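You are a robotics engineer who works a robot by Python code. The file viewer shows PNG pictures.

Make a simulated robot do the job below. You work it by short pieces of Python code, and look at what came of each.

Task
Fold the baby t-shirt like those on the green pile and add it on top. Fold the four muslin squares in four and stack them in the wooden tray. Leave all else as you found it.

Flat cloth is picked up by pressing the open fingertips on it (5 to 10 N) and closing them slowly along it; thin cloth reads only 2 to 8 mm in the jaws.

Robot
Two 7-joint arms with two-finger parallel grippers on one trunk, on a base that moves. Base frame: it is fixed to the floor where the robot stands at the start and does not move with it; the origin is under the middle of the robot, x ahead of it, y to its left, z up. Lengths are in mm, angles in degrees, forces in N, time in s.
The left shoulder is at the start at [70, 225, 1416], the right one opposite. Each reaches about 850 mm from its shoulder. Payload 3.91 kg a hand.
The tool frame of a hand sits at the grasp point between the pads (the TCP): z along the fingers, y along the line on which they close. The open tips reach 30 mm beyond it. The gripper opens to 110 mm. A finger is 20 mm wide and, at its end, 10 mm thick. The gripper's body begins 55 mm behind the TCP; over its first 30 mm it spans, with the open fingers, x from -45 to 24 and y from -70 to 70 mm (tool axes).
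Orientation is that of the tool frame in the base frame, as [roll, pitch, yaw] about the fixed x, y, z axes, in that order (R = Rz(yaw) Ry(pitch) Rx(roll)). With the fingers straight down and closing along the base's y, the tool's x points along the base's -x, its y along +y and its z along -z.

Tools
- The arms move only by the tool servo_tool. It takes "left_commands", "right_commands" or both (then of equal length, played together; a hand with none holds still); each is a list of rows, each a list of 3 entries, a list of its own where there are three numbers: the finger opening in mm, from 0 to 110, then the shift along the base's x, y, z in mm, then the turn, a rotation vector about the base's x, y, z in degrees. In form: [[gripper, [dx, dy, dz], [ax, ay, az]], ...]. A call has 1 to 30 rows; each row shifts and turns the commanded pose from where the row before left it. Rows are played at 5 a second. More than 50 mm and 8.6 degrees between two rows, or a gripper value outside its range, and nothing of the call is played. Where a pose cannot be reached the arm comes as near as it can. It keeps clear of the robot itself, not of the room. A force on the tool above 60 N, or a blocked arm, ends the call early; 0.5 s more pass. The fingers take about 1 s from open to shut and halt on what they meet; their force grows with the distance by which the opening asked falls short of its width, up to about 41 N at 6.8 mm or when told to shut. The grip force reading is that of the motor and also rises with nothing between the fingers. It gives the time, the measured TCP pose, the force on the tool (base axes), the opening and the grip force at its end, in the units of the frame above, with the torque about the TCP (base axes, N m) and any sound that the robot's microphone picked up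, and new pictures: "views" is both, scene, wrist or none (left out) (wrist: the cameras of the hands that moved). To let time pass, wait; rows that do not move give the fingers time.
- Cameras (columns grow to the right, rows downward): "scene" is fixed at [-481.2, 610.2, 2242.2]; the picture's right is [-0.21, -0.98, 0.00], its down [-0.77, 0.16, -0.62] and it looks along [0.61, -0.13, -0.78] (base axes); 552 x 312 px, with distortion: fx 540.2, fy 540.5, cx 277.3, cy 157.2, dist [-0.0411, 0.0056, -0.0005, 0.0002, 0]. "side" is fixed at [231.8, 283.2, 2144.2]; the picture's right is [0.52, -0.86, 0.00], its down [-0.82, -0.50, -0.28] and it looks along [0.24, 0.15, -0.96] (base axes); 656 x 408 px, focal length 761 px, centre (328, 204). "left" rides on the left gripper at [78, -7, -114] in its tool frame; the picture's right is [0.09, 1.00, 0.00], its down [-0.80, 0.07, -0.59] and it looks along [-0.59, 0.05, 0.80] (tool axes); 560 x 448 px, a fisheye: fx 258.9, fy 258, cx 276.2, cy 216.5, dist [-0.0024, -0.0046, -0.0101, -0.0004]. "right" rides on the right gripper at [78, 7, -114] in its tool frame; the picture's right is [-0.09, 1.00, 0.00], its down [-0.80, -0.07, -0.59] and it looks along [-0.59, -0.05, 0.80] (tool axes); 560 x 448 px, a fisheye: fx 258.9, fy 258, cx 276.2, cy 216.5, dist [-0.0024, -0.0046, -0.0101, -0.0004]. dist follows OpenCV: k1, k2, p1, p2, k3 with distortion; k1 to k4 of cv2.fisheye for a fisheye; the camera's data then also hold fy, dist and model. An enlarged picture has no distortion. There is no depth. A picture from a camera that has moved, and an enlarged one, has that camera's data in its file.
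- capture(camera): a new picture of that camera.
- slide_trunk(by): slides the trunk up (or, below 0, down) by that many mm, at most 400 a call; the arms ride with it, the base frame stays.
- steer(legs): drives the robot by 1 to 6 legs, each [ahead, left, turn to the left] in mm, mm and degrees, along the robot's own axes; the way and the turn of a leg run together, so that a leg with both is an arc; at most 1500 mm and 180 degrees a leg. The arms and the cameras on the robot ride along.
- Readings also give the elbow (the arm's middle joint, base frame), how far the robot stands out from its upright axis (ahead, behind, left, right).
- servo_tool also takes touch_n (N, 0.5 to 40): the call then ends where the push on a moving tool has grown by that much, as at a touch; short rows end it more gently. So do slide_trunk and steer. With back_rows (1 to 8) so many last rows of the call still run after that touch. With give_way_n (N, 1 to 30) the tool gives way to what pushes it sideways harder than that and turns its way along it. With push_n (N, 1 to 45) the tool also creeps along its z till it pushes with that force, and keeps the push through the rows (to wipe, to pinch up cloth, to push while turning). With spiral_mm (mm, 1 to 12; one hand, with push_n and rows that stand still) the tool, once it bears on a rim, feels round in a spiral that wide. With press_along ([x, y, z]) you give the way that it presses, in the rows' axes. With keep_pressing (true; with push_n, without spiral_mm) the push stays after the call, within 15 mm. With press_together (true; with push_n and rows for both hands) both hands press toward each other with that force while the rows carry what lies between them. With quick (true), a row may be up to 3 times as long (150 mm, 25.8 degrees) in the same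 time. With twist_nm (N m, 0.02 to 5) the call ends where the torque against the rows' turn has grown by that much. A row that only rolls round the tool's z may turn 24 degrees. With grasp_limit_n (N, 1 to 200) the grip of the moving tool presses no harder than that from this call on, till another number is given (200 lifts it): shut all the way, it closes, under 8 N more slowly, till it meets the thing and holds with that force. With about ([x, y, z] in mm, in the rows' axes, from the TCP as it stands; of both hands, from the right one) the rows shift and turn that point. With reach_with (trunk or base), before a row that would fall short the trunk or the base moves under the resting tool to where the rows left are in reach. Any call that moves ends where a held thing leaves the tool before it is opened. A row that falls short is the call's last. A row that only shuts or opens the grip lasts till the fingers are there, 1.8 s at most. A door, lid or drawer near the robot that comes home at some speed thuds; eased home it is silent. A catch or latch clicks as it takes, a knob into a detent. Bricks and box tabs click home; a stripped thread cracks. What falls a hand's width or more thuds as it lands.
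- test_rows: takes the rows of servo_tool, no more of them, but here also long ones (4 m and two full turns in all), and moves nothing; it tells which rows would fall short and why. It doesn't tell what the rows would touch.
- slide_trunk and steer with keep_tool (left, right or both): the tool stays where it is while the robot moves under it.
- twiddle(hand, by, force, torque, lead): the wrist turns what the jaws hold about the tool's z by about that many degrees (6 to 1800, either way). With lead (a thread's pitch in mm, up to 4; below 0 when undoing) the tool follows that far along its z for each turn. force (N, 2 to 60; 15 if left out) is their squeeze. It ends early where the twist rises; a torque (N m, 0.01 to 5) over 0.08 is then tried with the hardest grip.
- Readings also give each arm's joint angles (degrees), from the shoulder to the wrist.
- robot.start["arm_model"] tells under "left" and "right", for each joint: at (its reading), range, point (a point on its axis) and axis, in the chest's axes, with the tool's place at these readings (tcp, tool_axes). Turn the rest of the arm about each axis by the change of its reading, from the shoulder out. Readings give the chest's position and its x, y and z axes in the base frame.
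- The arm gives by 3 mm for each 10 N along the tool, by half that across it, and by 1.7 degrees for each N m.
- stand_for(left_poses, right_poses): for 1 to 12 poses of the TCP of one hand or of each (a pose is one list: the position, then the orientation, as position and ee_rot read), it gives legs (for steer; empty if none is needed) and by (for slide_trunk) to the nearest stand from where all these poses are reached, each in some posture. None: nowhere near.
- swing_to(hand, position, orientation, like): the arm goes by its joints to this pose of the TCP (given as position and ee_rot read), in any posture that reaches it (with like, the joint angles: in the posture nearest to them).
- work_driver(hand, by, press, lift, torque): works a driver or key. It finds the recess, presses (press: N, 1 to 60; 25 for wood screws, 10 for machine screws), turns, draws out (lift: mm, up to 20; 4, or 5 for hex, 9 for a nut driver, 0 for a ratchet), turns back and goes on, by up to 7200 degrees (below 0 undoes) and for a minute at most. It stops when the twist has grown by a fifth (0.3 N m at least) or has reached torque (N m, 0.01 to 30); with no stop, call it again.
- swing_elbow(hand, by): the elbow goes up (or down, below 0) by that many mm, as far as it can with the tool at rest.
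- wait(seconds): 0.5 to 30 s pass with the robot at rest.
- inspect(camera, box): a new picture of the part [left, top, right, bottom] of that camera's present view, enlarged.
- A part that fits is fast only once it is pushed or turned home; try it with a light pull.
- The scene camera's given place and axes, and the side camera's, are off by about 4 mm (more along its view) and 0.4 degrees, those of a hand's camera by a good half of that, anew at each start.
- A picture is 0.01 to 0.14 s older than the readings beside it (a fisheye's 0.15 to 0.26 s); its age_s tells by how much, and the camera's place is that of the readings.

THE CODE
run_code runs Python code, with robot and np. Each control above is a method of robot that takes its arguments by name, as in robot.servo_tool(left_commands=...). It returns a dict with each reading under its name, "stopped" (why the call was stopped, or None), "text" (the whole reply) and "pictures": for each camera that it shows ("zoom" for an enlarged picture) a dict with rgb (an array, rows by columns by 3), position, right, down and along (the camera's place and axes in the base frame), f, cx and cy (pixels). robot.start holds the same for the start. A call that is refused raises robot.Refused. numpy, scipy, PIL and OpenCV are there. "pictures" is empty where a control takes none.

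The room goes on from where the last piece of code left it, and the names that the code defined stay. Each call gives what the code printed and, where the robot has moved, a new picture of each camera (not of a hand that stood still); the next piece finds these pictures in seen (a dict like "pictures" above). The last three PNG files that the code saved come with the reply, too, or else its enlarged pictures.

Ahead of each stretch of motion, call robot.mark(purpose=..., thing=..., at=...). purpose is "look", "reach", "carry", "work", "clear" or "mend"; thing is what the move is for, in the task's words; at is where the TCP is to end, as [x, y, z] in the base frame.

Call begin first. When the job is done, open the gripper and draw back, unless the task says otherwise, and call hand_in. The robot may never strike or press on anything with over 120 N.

Request:
begin()

```text
The code runs in /workdir/runs/start0.
clock: 0.0
left_position: [325.3, 421.3, 990.6]
left_ee_rot: [-178.9, -0.5, 177.8]
left_contact_force: [0.0, 0.0, 0.0]
left_torque: [0.0, 0.0, 0.0]
left_grip_width: 110.1
left_gripper_force: 0.2
left_joint angles: [-0.4, 71.9, -18.1, 100.9, -76.8, -19.9, 99.3]
left_elbow: [88.0, 508.0, 1317.0]
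right_position: [369.0, 32.5, 1060.8]
right_ee_rot: [179.7, -0.1, -179.8]
right_contact_force: [0.0, 0.0, 0.0]
right_torque: [0.0, 0.0, 0.0]
right_grip_width: 110.1
right_gripper_force: 0.0
right_joint angles: [7.4, -6.4, -37.7, 102.4, 1.7, -112.8, 36.3]
right_elbow: [124.0, -180.0, 1124.0]
trunk travel left (down, up): [-911.0, 29.0]
robot x, y, heading: [-0.9, -1.2, -0.0]
stands out: [420.0, 270.0, 580.0, 280.0]
chest position: [-28.0, 3.2, 1418.4]
chest axes: [[0.9998, 0.0, 0.0198], [0.0, 1.0, -0.0023], [-0.0198, 0.0023, 0.9998]]
at 0 s; pictures: scene, right, left, side
```

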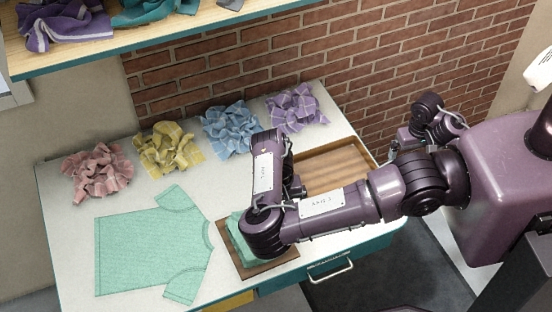

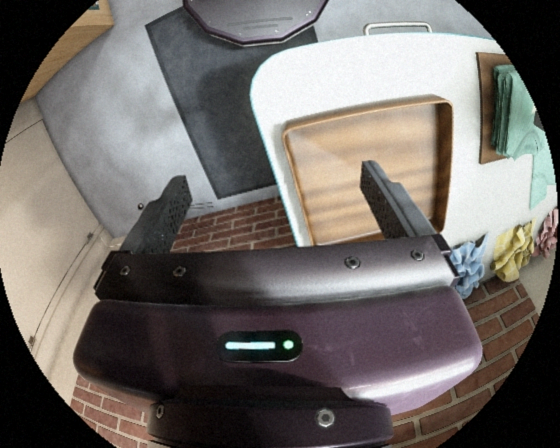

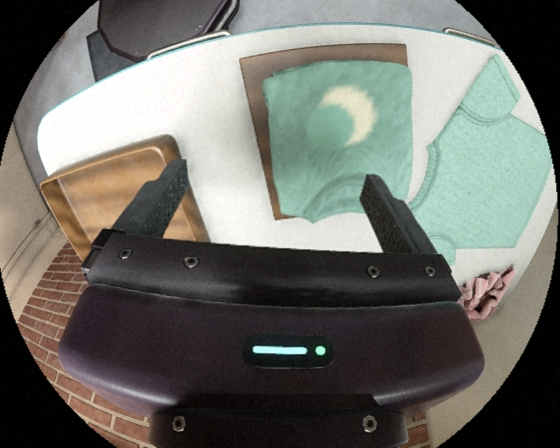

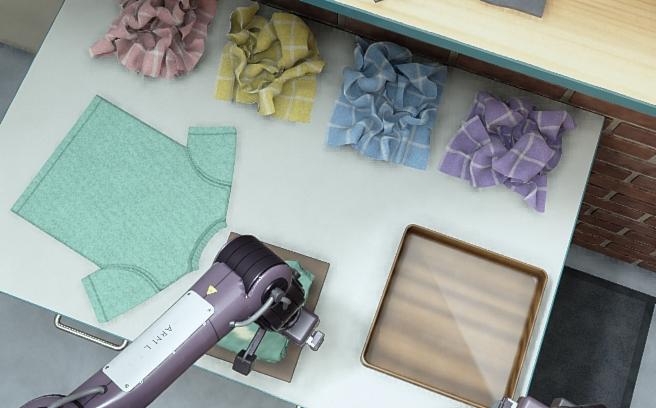

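```python
import numpy as np, cv2
from PIL import Image
print(robot.start.keys())
for k,v in robot.start['pictures'].items():
    print(k,{a:(b if a!='rgb' else b.shape) for a,b in v.items()})
print(robot.start['arm_model'])
def save(name,rgb,s=1):
    im=Image.fromarray(np.asarray(rgb).astype(np.uint8))
    if s!=1: im=im.resize((int(im.width*s),int(im.height*s)),Image.LANCZOS)
    im.save(name)
save('a.png',robot.start['pictures']['scene']['rgb'],2.5)
save('b.png',robot.start['pictures']['side']['rgb'],2.2)
save('c.png',robot.start['pictures']['left']['rgb'],2.2)
```

```text
dict_keys(['stopped', 'text', 'clock', 'left_position', 'left_ee_rot', 'left_contact_force', 'left_torque', 'left_grip_width', 'left_gripper_force', 'left_joint angles', 'left_elbow', 'right_position', 'right_ee_rot', 'right_contact_force', 'right_torque', 'right_grip_width', 'right_gripper_force', 'right_joint angles', 'right_elbow', 'trunk travel left (down, up)', 'robot x, y, heading', 'stands out', 'chest position', 'chest axes', 'pictures', 'arm_model'])
scene {'position': array([-481.2,  610.2, 2242.2]), 'right': array([-0.2089, -0.9779,  0.    ]), 'down': array([-0.7669,  0.1639, -0.6205]), 'along': array([ 0.6068, -0.1296, -0.7842]), 'f': 540.2, 'cx': 277.3, 'cy': 157.2, 'fy': 540.5, 'dist': array([-0.0411,  0.0056, -0.0005,  0.0002,  0.    ]), 'model': 'radial', 'age_s': 0.043, 'rgb': (312, 552, 3)}
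right {'position': array([ 291.7,   38.2, 1175. ]), 'right': array([0.0829, 0.9966, 0.007 ]), 'down': array([ 0.8034, -0.071 ,  0.5912]), 'along': array([ 0.5896, -0.0434, -0.8065]), 'f': 258.9, 'cx': 276.2, 'cy': 216.5, 'fy': 258.0, 'dist': array([-0.0024, -0.0046, -0.0101, -0.0004]), 'model': 'fisheye', 'age_s': 0.207, 'rgb': (448, 560, 3)}
left {'position': array([ 249.1,  419.2, 1104.9]), 'right': array([-0.0511,  0.9986, -0.0171]), 'down': array([0.8092, 0.0514, 0.5853]), 'along': array([ 0.5853,  0.0161, -0.8106]), 'f': 258.9, 'cx': 276.2, 'cy': 216.5, 'fy': 258.0, 'dist': array([-0.0024, -0.0046, -0.0101, -0.0004]), 'model': 'fisheye', 'age_s': 0.211, 'rgb': (448, 560, 3)}
side {'position': array([ 231.8,  283.2, 2144.2]), 'right': array([ 0.5169, -0.856 ,  0.    ]), 'down': array([-0.8213, -0.496 , -0.2818]), 'along': array([ 0.2412,  0.1457, -0.9595]), 'f': 761.3, 'cx': 328.0, 'cy': 204.0, 'age_s': 0.085, 'rgb': (408, 656, 3)}
{'left': {'at': [-0.37, 71.92, -18.08, 100.88, -76.82, -19.94, 99.34], 'range': [[-66.0, 170.0], [-23.0, 147.0], [-147.0, 147.0], [2.0, 144.0], [-84.0, 84.0], [-115.0, 115.0], [-172.0, 172.0]], 'point': [[97.9, 151.8, -4.1], [97.9, 221.8, -4.0], [97.2, 307.4, -31.7], [114.4, 505.3, -102.8], [382.0, 445.6, -183.1], [373.5, 419.6, -252.9], [370.8, 418.8, -307.8]], 'axis': [[0.0, -1.0, -0.0023], [0.9997, 0.0, -0.0262], [0.0081, -0.9513, 0.3081], [-0.334, -0.293, -0.8959], [-0.17, -0.9161, 0.363], [-0.9789, 0.1995, 0.0451], [0.049, 0.0144, 0.9987]], 'slides': [False, False, False, False, False, False, False], 'tcp': [364.2, 416.8, -442.7], 'tool_axes': [[-0.9981, 0.0379, 0.0484], [0.0372, 0.9992, -0.0162], [-0.049, -0.0144, -0.9987]]}, 'right': {'at': [7.39, -6.37, -37.7, 102.37, 1.74, -112.83, 36.32], 'range': [[-66.0, 170.0], [-23.0, 147.0],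 [-147.0, 147.0], [2.0, 144.0], [-84.0, 84.0], [-115.0, 115.0], [-172.0, 172.0]], 'point': [[97.9, -158.2, -4.8], [97.9, -228.2, -5.0], [107.7, -218.0, -93.9], [146.0, -182.1, -298.2], [361.7, -15.1, -213.3], [418.5, 25.7, -186.2], [416.1, 26.3, -241.1]], 'axis': [[0.0, -1.0, -0.0023], [-0.994, 0.0003, -0.109], [0.1083, 0.1131, -0.9877], [0.6174, -0.7863, -0.0223], [0.2728, 0.2406, -0.9315], [0.5948, -0.8032, -0.0333], [-0.042, 0.0104, -0.9991]], 'slides': [False, False, False, False, False, False, False], 'tcp': [410.5, 27.7, -376.0], 'tool_axes': [[-0.9991, -0.0042, 0.042], [-0.0037, 0.9999, 0.0105], [-0.042, 0.0104, -0.9991]]}}
at 0 s; pictures: a.png, b.png, c.png
```

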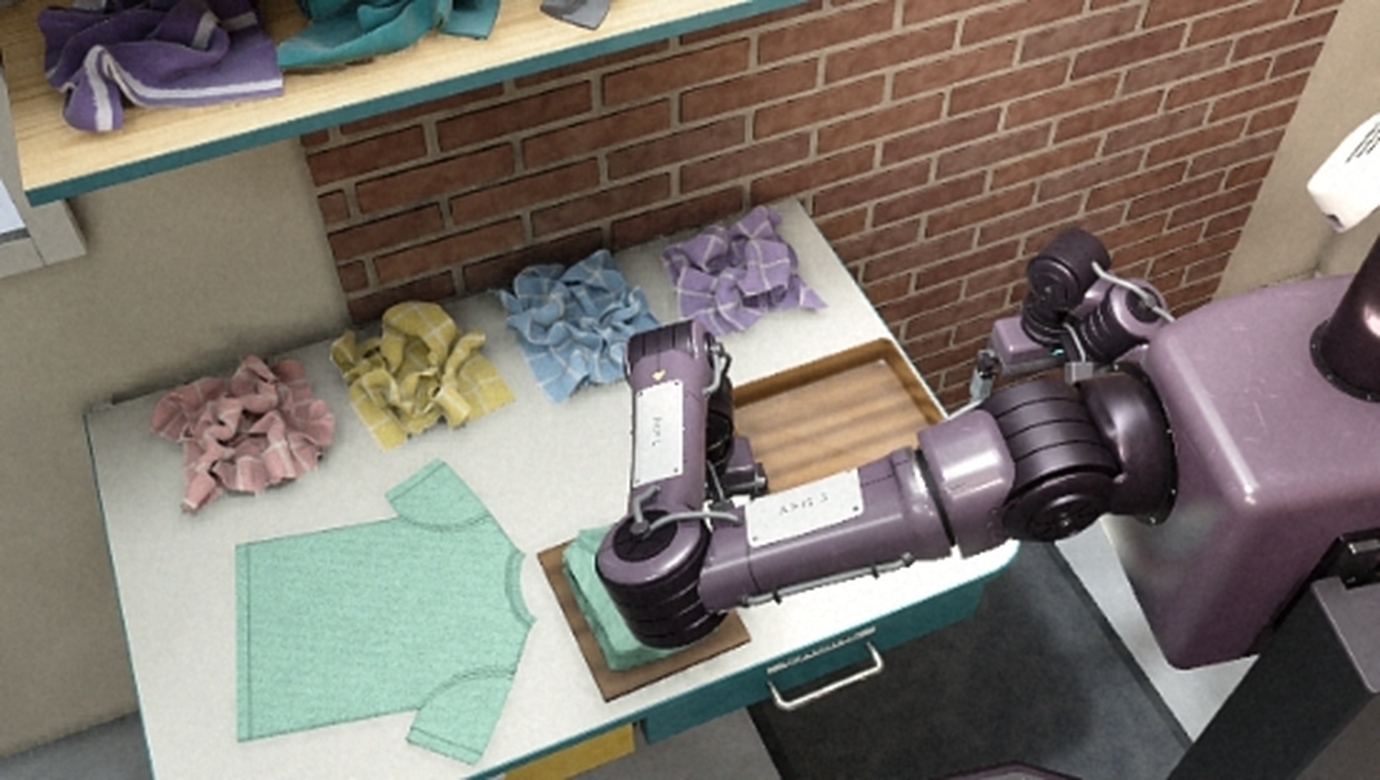

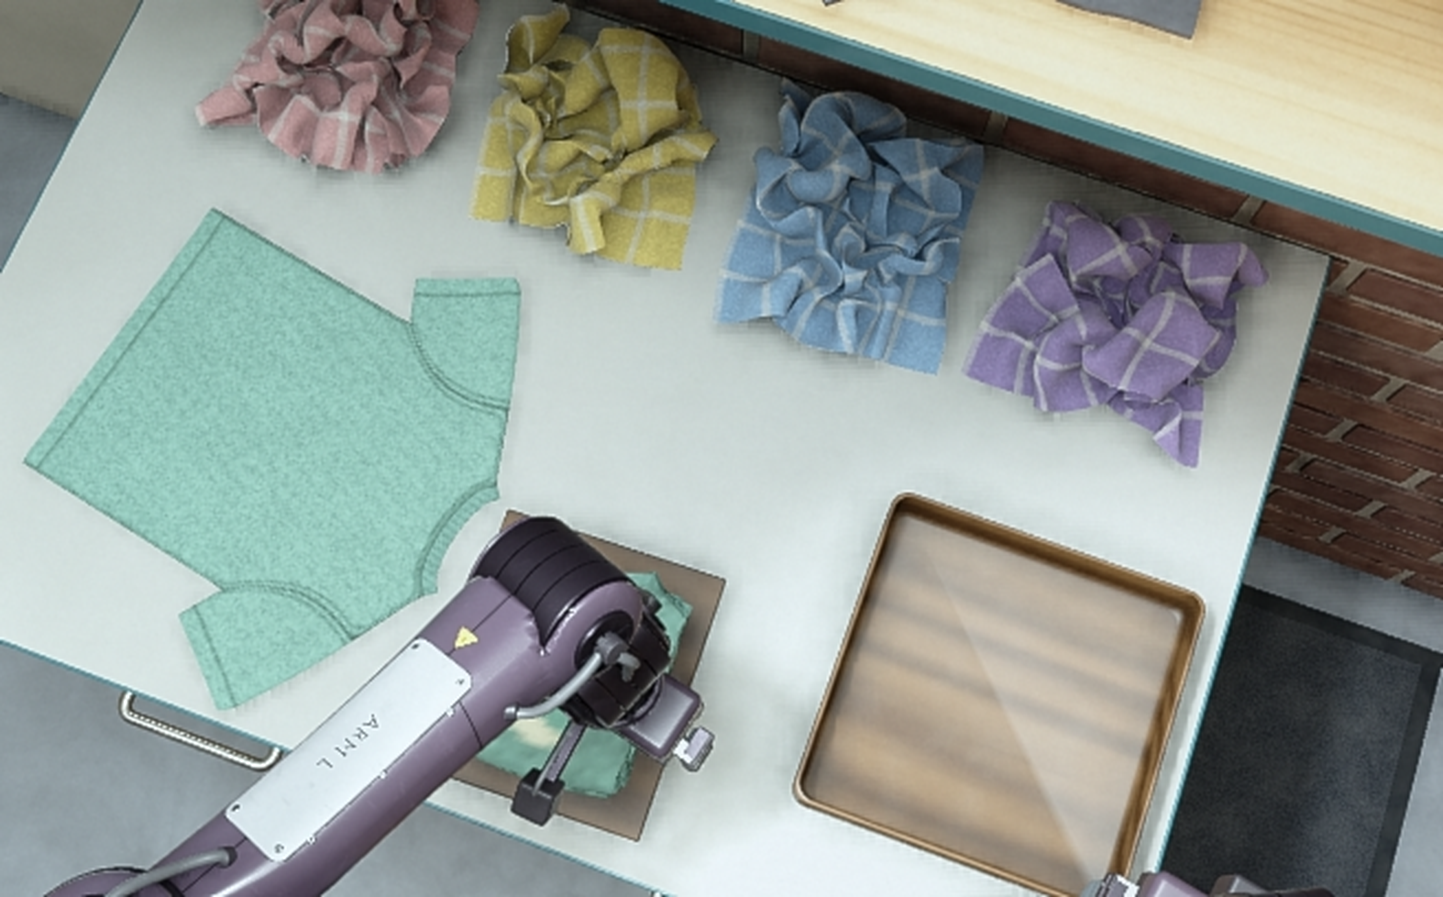

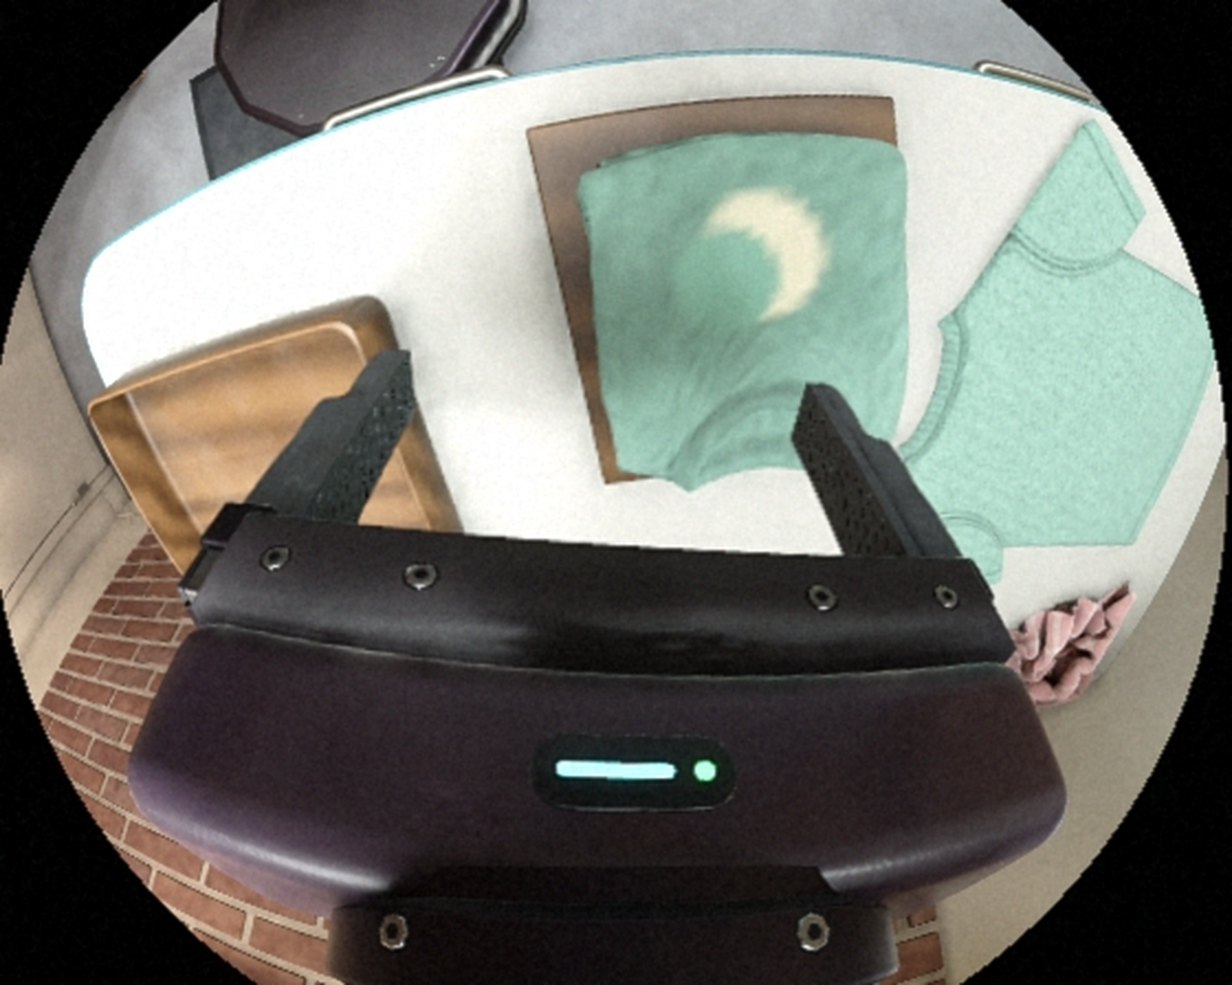

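```python
from scipy.spatial.transform import Rotation as Rot
def ray(p,u,v):
    fx=p['f']; fy=p.get('fy',fx)
    K=np.array([[fx,0,p['cx']],[0,fy,p['cy']],[0,0,1.]])
    pt=np.array([[[u,v]]],float)
    m=p.get('model')
    if m=='fisheye':
        xd=(u-p['cx'])/fx; yd=(v-p['cy'])/fy; td=np.hypot(xd,yd); k=p['dist']; t=td
        for i in range(30):
            t=td/(1+k[0]*t**2+k[1]*t**4+k[2]*t**6+k[3]*t**8)
        s=np.sin(t)/max(td,1e-9); c=np.array([xd*s,yd*s,np.cos(t)])
    elif m=='radial':
        x,y=cv2.undistortPoints(pt,K,np.array(p['dist']))[0,0]; c=np.array([x,y,1])
    else:
        c=np.array([(u-p['cx'])/fx,(v-p['cy'])/fy,1])
    d=c[0]*np.array(p['right'])+c[1]*np.array(p['down'])+c[2]*np.array(p['along'])
    return np.array(p['position'],float),d/np.linalg.norm(d)
def onz(p,u,v,z):
    o,d=ray(p,u,v); return o+d*(z-o[2])/d[2]
def tri(*obs):
    A=np.zeros((3,3));b=np.zeros(3);rs=[]
    for p,u,v in obs:
        o,d=ray(p,u,v); M=np.eye(3)-np.outer(d,d); A+=M;b+=M@o;rs.append((o,M))
    X=np.linalg.solve(A,b)
    return X.round(1),[round(float(np.linalg.norm(M@(X-o))),1) for o,M in rs]
def proj(p,X):
    X=np.asarray(X,float); D=X-np.array(p['position'])
    x=D@np.array(p['right']);y=D@np.array(p['down']);z=D@np.array(p['along'])
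    fx=p['f']; fy=p.get('fy',fx); m=p.get('model')
    if m=='fisheye':
        r=np.hypot(x,y);t=np.arctan2(r,z);k=p['dist']
        td=t*(1+k[0]*t**2+k[1]*t**4+k[2]*t**6+k[3]*t**8); s=td/np.maximum(r,1e-9)
        return np.stack([p['cx']+fx*x*s,p['cy']+fy*y*s],-1)
    x=x/z;y=y/z
    if m=='radial':
        k1,k2,p1,p2,k3=p['dist'];r2=x*x+y*y;s=1+k1*r2+k2*r2**2+k3*r2**3
        x,y=x*s+2*p1*x*y+p2*(r2+2*x*x),y*s+p1*(r2+2*y*y)+2*p2*x*y
    return np.stack([p['cx']+fx*x,p['cy']+fy*y],-1)
S=robot.start['pictures']
sc,sd,lf,rt=S['scene'],S['side'],S['left'],S['right']
def f(u,s): return (u+.5)/s-.5
pairs={'hem far':((236,546),(213,208)),'hem near':((238,742),(24,462)),'slv far a':((386,494),(415,279)),'slv far b':((440,459),(519,279)),
'slv near a':((406,742),(179,614)),'slv near b':((477,765),(221,711)),'board a':((538,553),(507,511)),'board c':((750,640),(638,840)),'table far right':((797,196),(1330,256))}
for k,(a,b) in pairs.items():
    print(k,tri((sc,f(a[0],2.5),f(a[1],2.5)),(sd,f(b[0],2.2),f(b[1],2.2))))
r=robot.inspect(camera='left',box=[225,30,435,235]); zl=r['pictures']['zoom']; print(zl['rgb'].shape); save('a.png',zl['rgb'])
r=robot.inspect(camera='right',box=[440,30,560,190]); save('b.png',r['pictures']['zoom']['rgb'])
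r=robot.inspect(camera='scene',box=[200,190,320,290]); save('c.png',r['pictures']['zoom']['rgb'])
```

```text
hem far (array([532.3, 992.2, 778. ]), [0.9, 0.9])
hem near (array([259.4, 990.7, 779.7]), [0.3, 0.3])
slv far a (array([566.5, 797.1, 787.1]), [1.0, 1.0])
slv far b (array([616.7, 723.6, 775.2]), [0.8, 0.8])
slv near a (array([221.5, 800.9, 777.3]), [1.0, 1.0])
slv near b (array([174.8, 723.1, 781.3]), [0.6, 0.6])
board a (array([433.7, 614.8, 790.5]), [0.2, 0.2])
board c (array([263.7, 381.1, 782.2]), [1.0, 1.0])
table far right (array([1006.3,  125.6,  774.7]), [1.7, 1.7])
(560, 560, 3)
at 0 s; pictures: a.png, b.png, c.png
```

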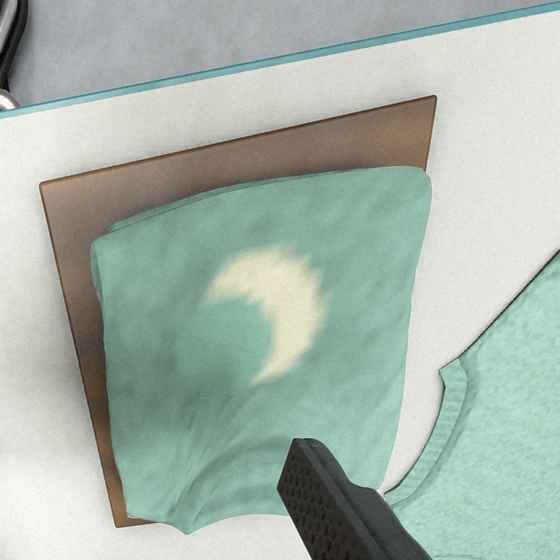

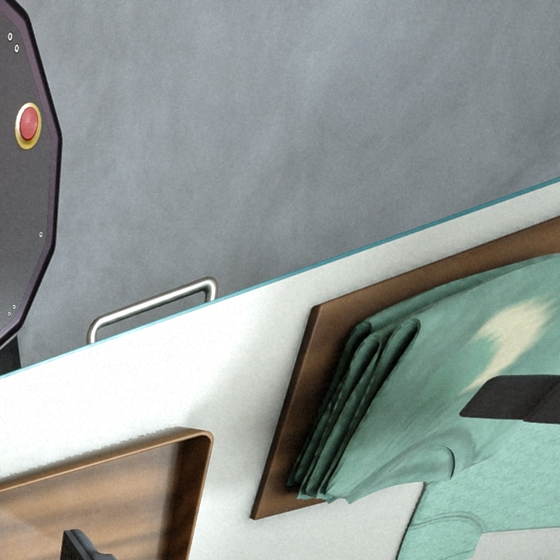

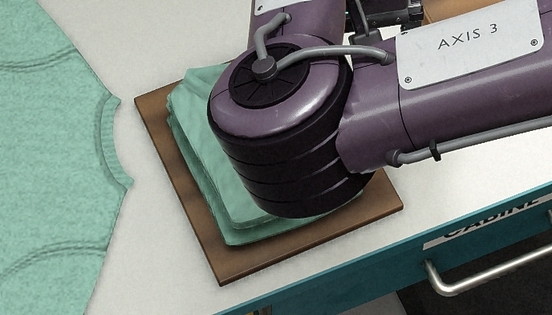

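```python
ZT=778.
def ortho(p,z,xr=(100,1050),yr=(-100,1200),s=1.0,grid=100,name=None,marks=()):
    # picture: up = +x, left = +y
    W=int((yr[1]-yr[0])*s);H=int((xr[1]-xr[0])*s)
    Y,X=np.meshgrid(yr[1]-(np.arange(W)+.5)/s, xr[1]-(np.arange(H)+.5)/s)
    P=np.stack([X,Y,np.full_like(X,z)],-1)
    uv=proj(p,P).astype(np.float32)
    im=cv2.remap(np.ascontiguousarray(p['rgb']).astype(np.uint8),uv[...,0],uv[...,1],cv2.INTER_CUBIC)
    if grid:
        ov=im.copy()
        for x in range(int(np.ceil(xr[0]/grid)*grid),int(xr[1]),grid):
            r=int((xr[1]-x)*s);cv2.line(ov,(0,r),(W,r),(255,0,0),1)
        for y in range(int(np.ceil(yr[0]/grid)*grid),int(yr[1]),grid):
            c=int((yr[1]-y)*s);cv2.line(ov,(c,0),(c,H),(255,0,0),1)
        im=cv2.addWeighted(ov,.35,im,.65,0)
        for x in range(int(np.ceil(xr[0]/grid)*grid),int(xr[1]),grid):
            r=int((xr[1]-x)*s);cv2.putText(im,str(x),(2,r-2),0,.45,(255,0,0),1)
        for y in range(int(np.ceil(yr[0]/grid)*grid),int(yr[1]),grid):
            c=int((yr[1]-y)*s);cv2.putText(im,str(y),(c+2,12),0,.45,(255,0,0),1)
    for m in marks:
        cv2.circle(im,(int((yr[1]-m[1])*s),int((xr[1]-m[0])*s)),4,(0,0,255),-1)
    if name: save(name,im)
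    return im
ortho(sd,ZT,name='a.png');ortho(sc,ZT,name='b.png')
ortho(lf,830,xr=(180,560),yr=(300,700),s=2.5,grid=50,name='c.png');
```

```text
at 0 s; pictures: a.png, b.png, c.png
```

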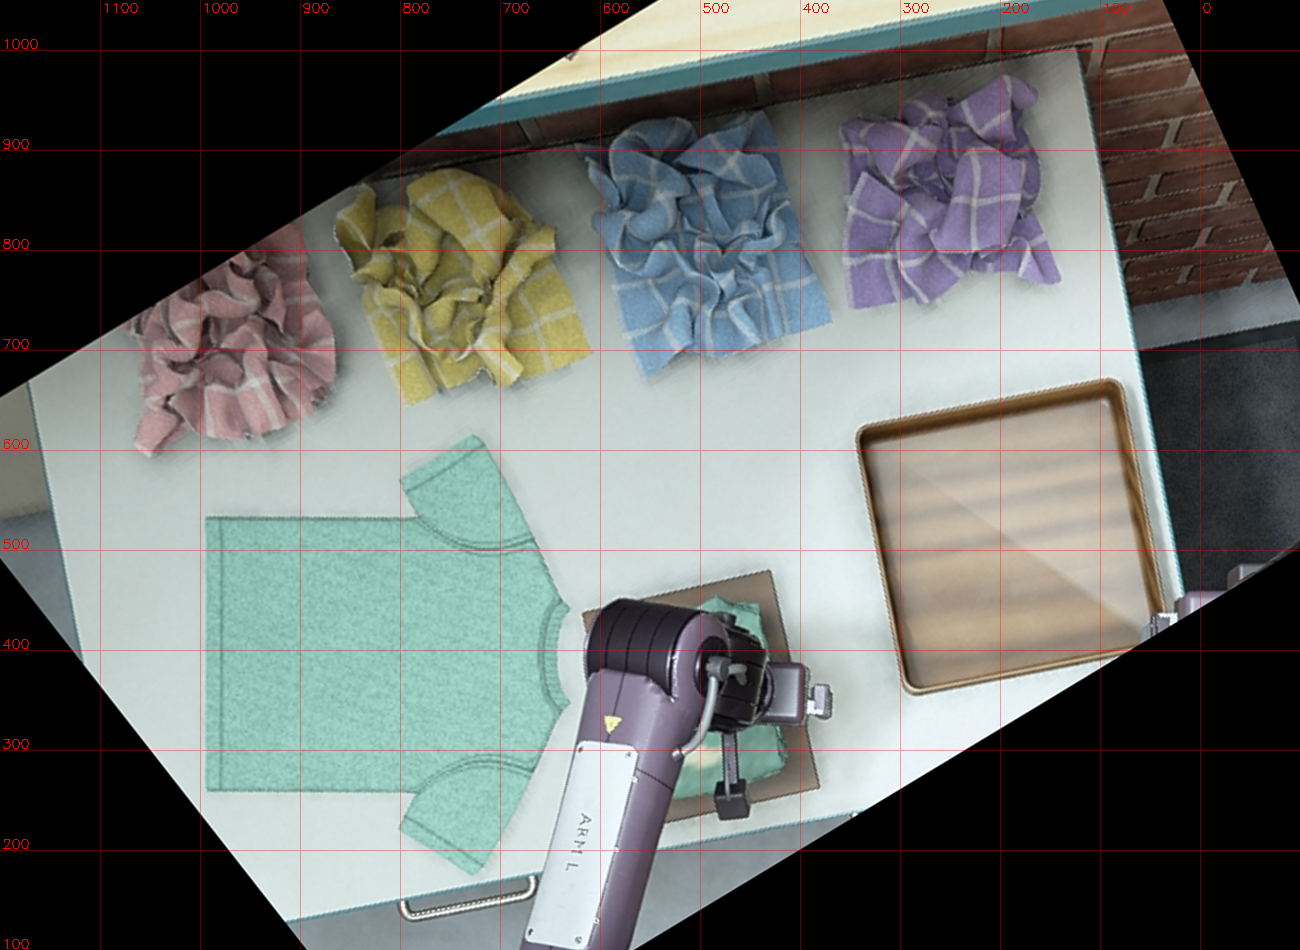

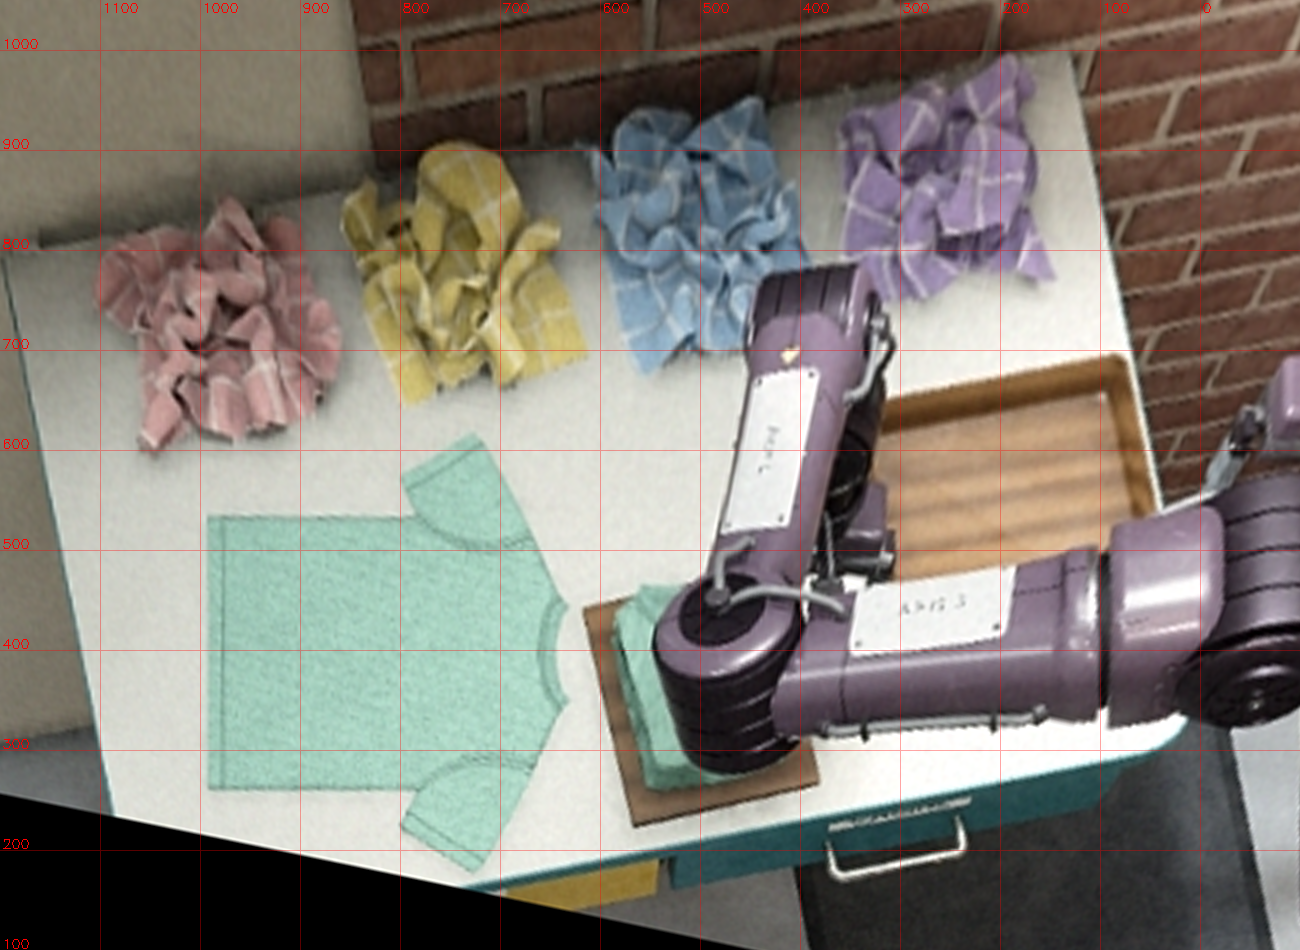

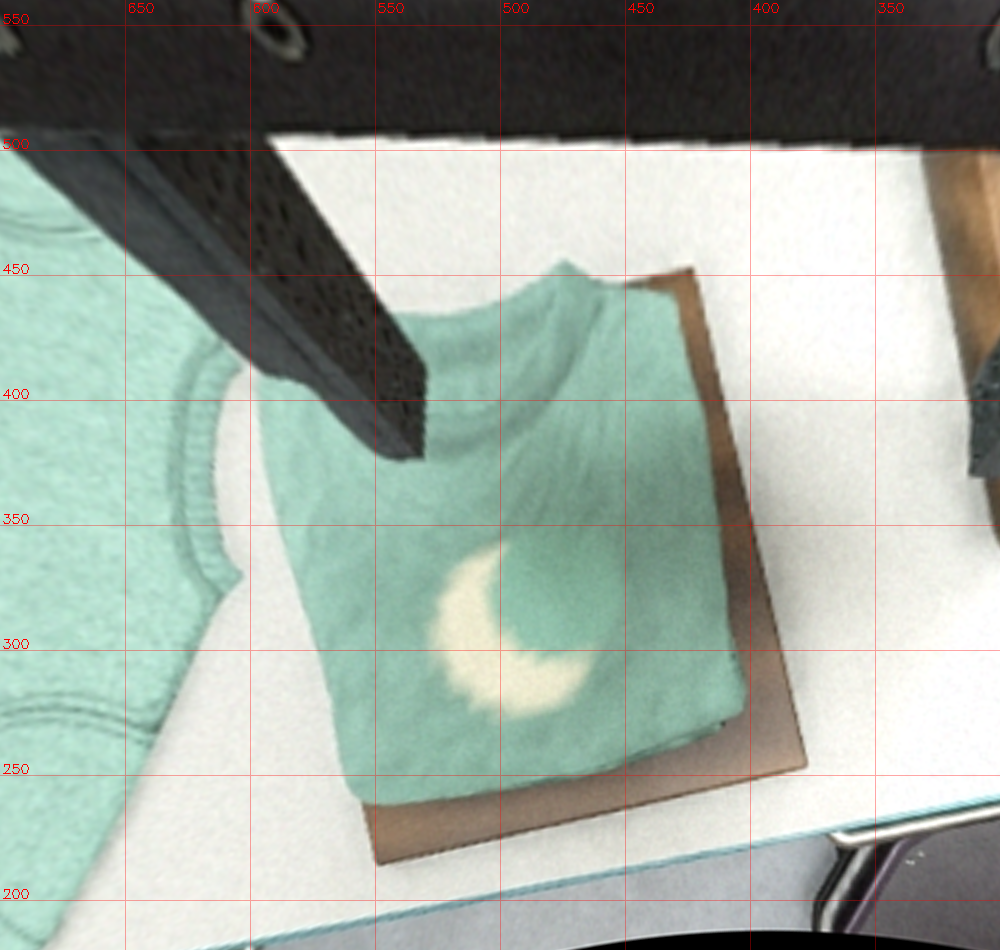

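```python
def zoom(cam,box,name=None,s=1):
    p=robot.inspect(camera=cam,box=list(box))['pictures']['zoom']
    if name: save(name,p['rgb'],s)
    return p
z1=zoom('right',[480,55,545,165],'a.png',2)
z2=zoom('scene',[250,160,552,312],'b.png',2.4)
z3=zoom('right',[120,0,400,224],'c.png',2)
```

```text
at 0 s; pictures: a.png, b.png, c.png
```

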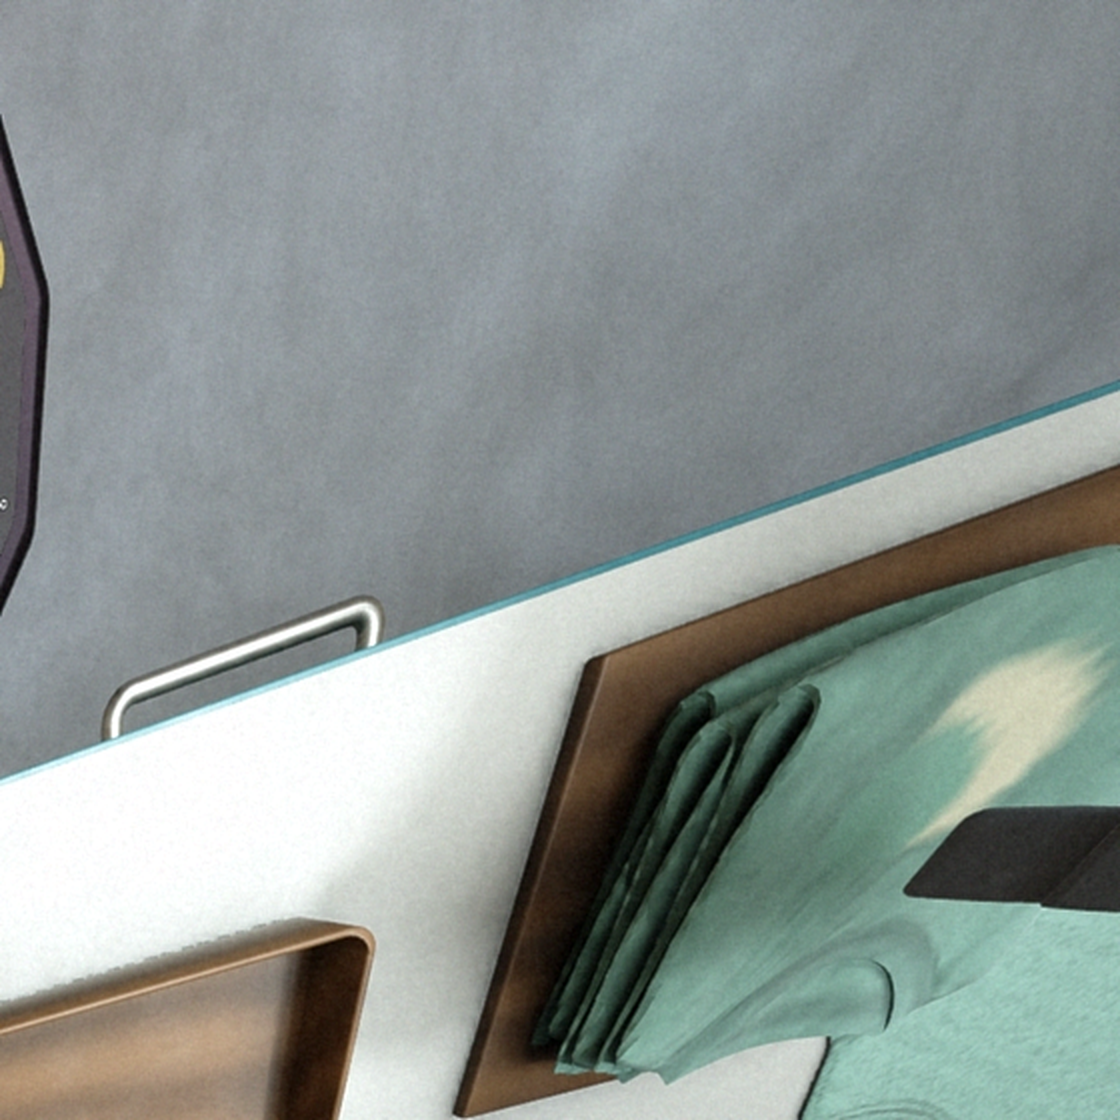

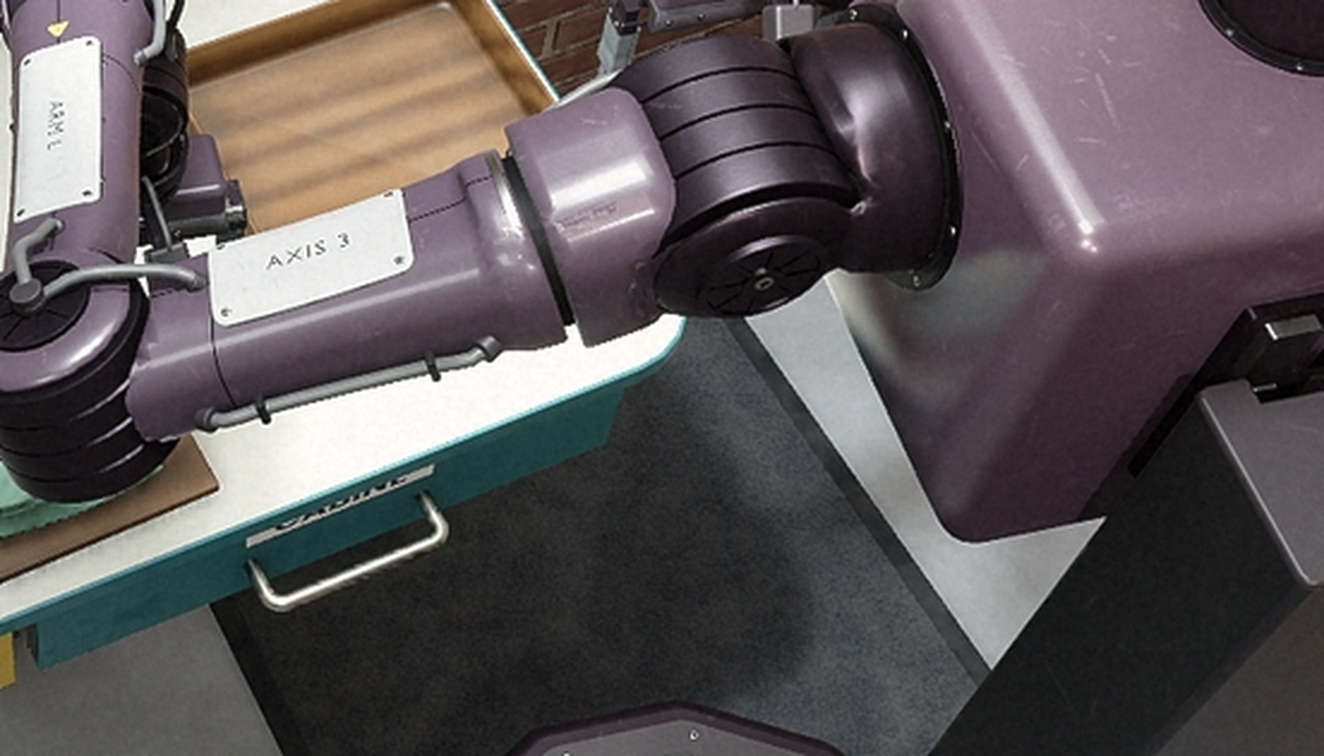

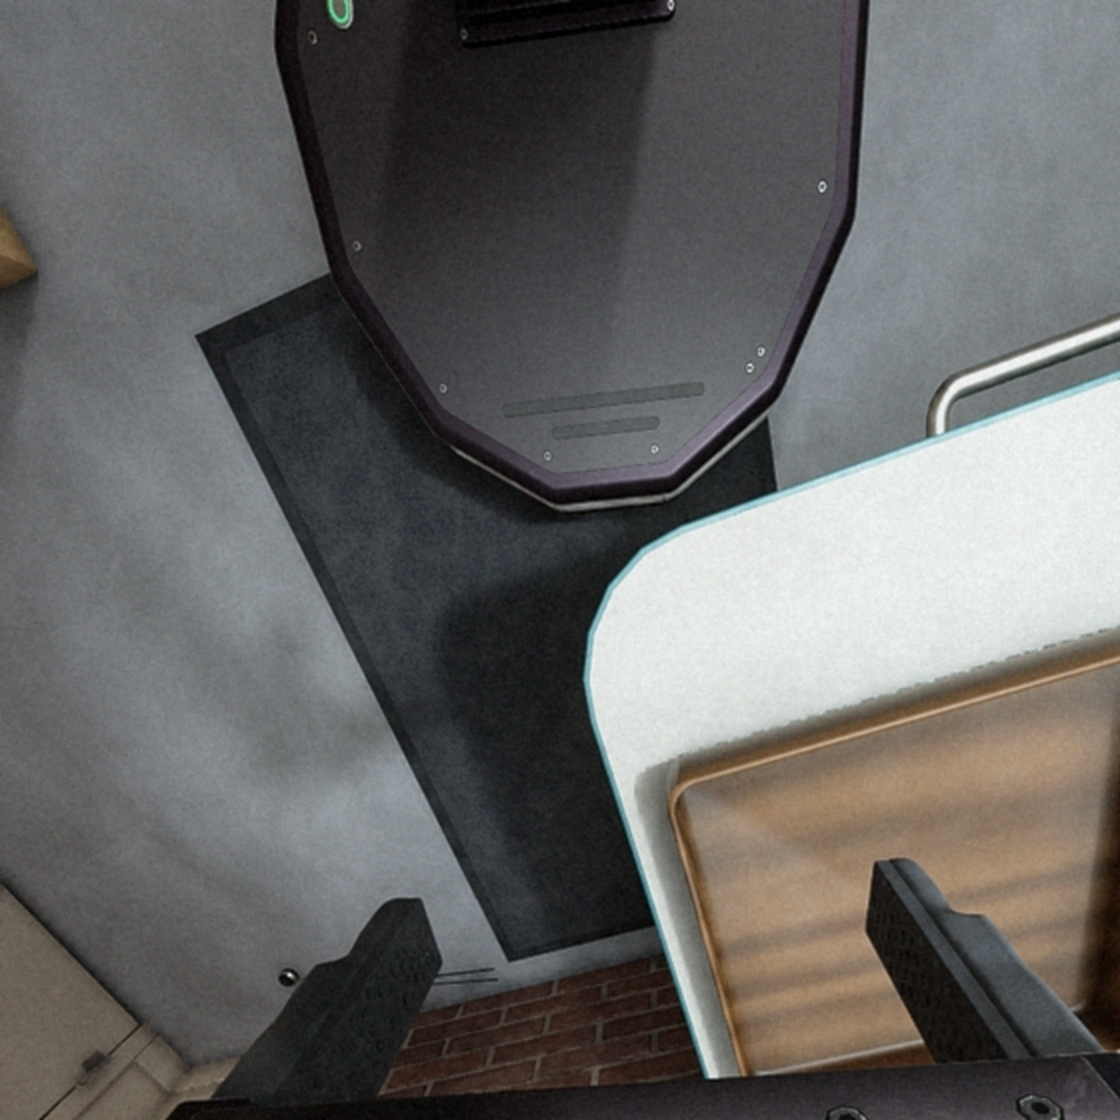

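```python
g=lambda a,s:(f(a[0],s),f(a[1],s))
print('pile near right top',tri((z1,*g((812,690),2)),(zl,93,243)))
print('collar tip',tri((z1,*g((665,1082),2)),(zl,189,533)))
print('far right corner',tri((z1,*g((620,1070),2)),(zl,128,517)))
print('moon tip',tri((z1,*g((915,842),2)),(zl,251,385)))
print('board',tri((z1,*g((606,655),2)),(zl,40,184)),tri((z1,*g((468,1115),2)),(zl,116,527)))
for n,uv in {'near left':(428,172),'near right':(93,243),'left mid':(415,300),'left far':(385,480),'right far':(128,517),'right mid':(105,380),'near mid':(260,180)}.items():
    print(n,[onz(zl,*uv,z).round(0) for z in (830,840,850)])
for uv in [(40,184),(436,97),(116,527)]: print('board',onz(zl,*uv,789).round(0))
# tray
print('tray near-left rim',tri((z1,*g((372,935),2)),(sd,*g((796,800),2.2)),(lf,*g((372,298),2.2))))
print('tray far-right rim',tri((sc,*g((892,338),2.5)),(sd,*g((1203,597),2.2))))
# shelf edge
n_t=np.array([np.cos(np.radians(11.1)),np.sin(np.radians(11.1)),0]); l_t=np.array([-n_t[1],n_t[0],0])
for z in (1300,1350,1400,1450,1500):
    print(z,[round(onz(sd,*g(a,2.2),z)@n_t) for a in [(760,8),(1440,230)]],[round(onz(sc,*g(a,2.5),z)@n_t) for a in [(30,190),(700,5)]])
print('wall',np.array([1006,125,0])@n_t)
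for z in (1100,1150,1200,1250): print('chest bottom',z,onz(z2,*g((955,540),2.4),z).round(0))
z4=zoom('side',[320,25,460,180],'a.png',1.8)
z5=zoom('side',[205,0,335,130],'b.png',1.8)
z6=zoom('side',[430,80,585,220],'c.png',1.8)
```

```text
pile near right top (array([274.9, 405.8, 867.3]), [1.8, 1.8])
collar tip (array([432.9, 470.3, 859.4]), [0.3, 0.3])
far right corner (array([419.1, 430.2, 867.2]), [1.3, 1.3])
moon tip (array([330. , 486.1, 870.6]), [0.4, 0.4])
board (array([254.6, 374.9, 810.3]), [0.3, 0.3]) (array([465.4, 423.7, 812.9]), [0.5, 0.5])
near left [array([240., 557., 830.]), array([241., 552., 840.]), array([241., 547., 850.])]
near right [array([277., 403., 830.]), array([276., 404., 840.]), array([275., 405., 850.])]
left mid [array([294., 574., 830.]), array([292., 568., 840.]), array([291., 563., 850.])]
left far [array([403., 600., 830.]), array([398., 593., 840.]), array([392., 587., 850.])]
right far [array([444., 432., 830.]), array([437., 431., 840.]), array([430., 431., 850.])]
right mid [array([346., 412., 830.]), array([343., 412., 840.]), array([339., 412., 850.])]
near mid [array([247., 481., 830.]), array([247., 479., 840.]), array([247., 476., 850.])]
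board [255. 372. 789.]
board [209. 569. 789.]
board [484. 424. 789.]
tray near-left rim (array([346.1, 293.6, 837.2]), [6.8, 6.3, 9.7])
tray far-right rim (array([656.7,  88.5, 823.1]), [2.0, 2.0])
1300 [768, 767] [842, 855]
1350 [740, 738] [778, 791]
1400 [711, 709] [715, 726]
1450 [682, 680] [651, 662]
1500 [653, 652] [588, 598]
wall 1011.245665791937
chest bottom 1100 [ -12.   52. 1100.]
chest bottom 1150 [ -32.   77. 1150.]
chest bottom 1200 [ -53.  101. 1200.]
chest bottom 1250 [ -73.  125. 1250.]
at 0 s; pictures: a.png, b.png, c.png
```

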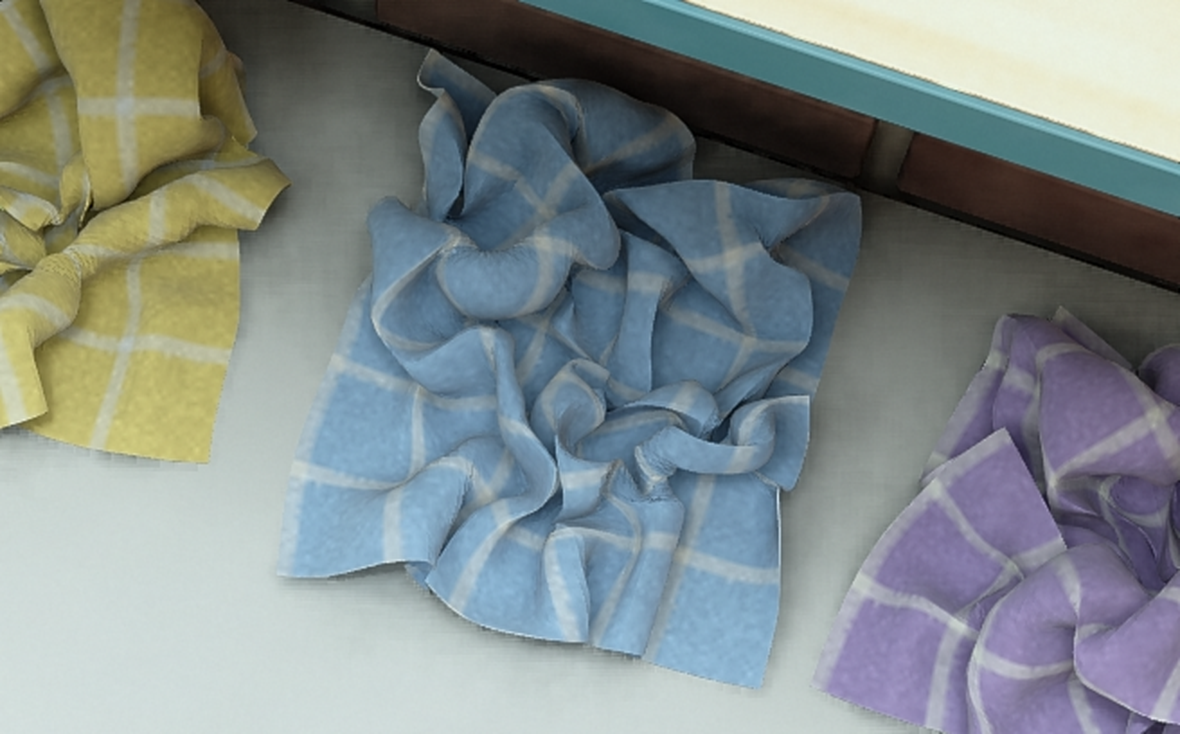

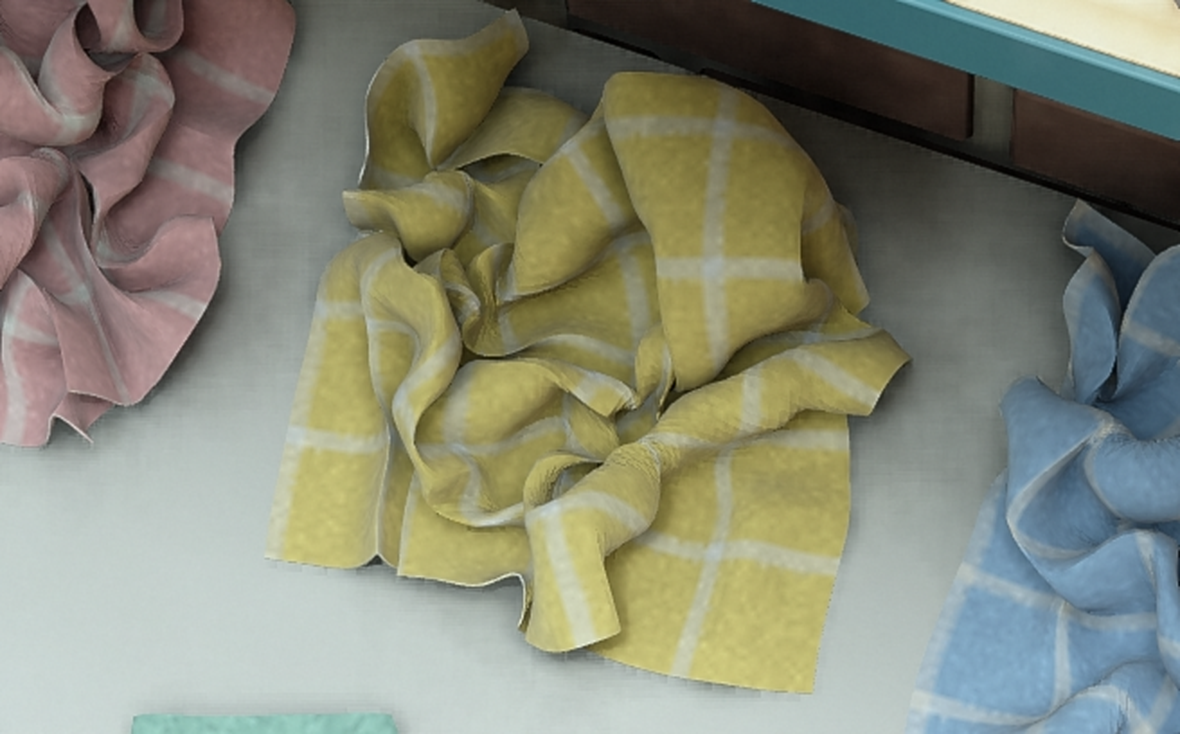

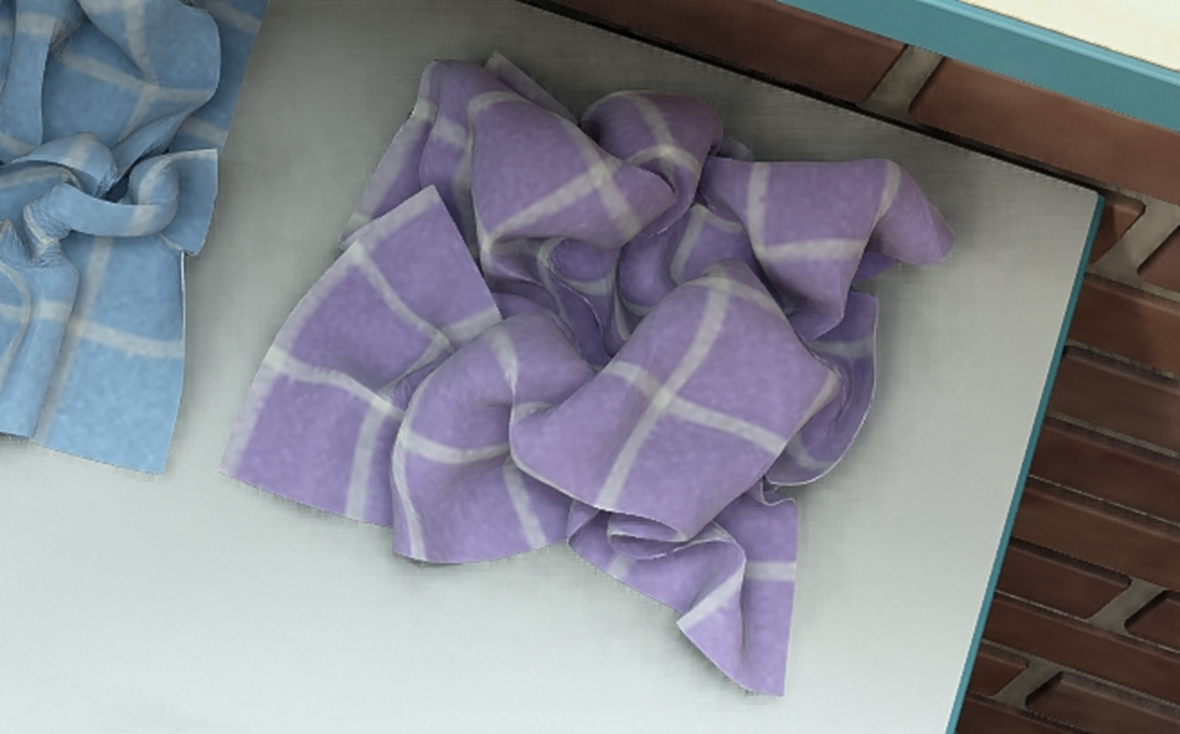

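```python
za=zoom('side',[0,85,340,335],'a.png',2)
zb=zoom('scene',[80,175,320,312],'b.png',2.4)
zc=zoom('left',[400,40,560,275],'c.png',2)
```

```text
at 0 s; pictures: a.png, b.png, c.png
```

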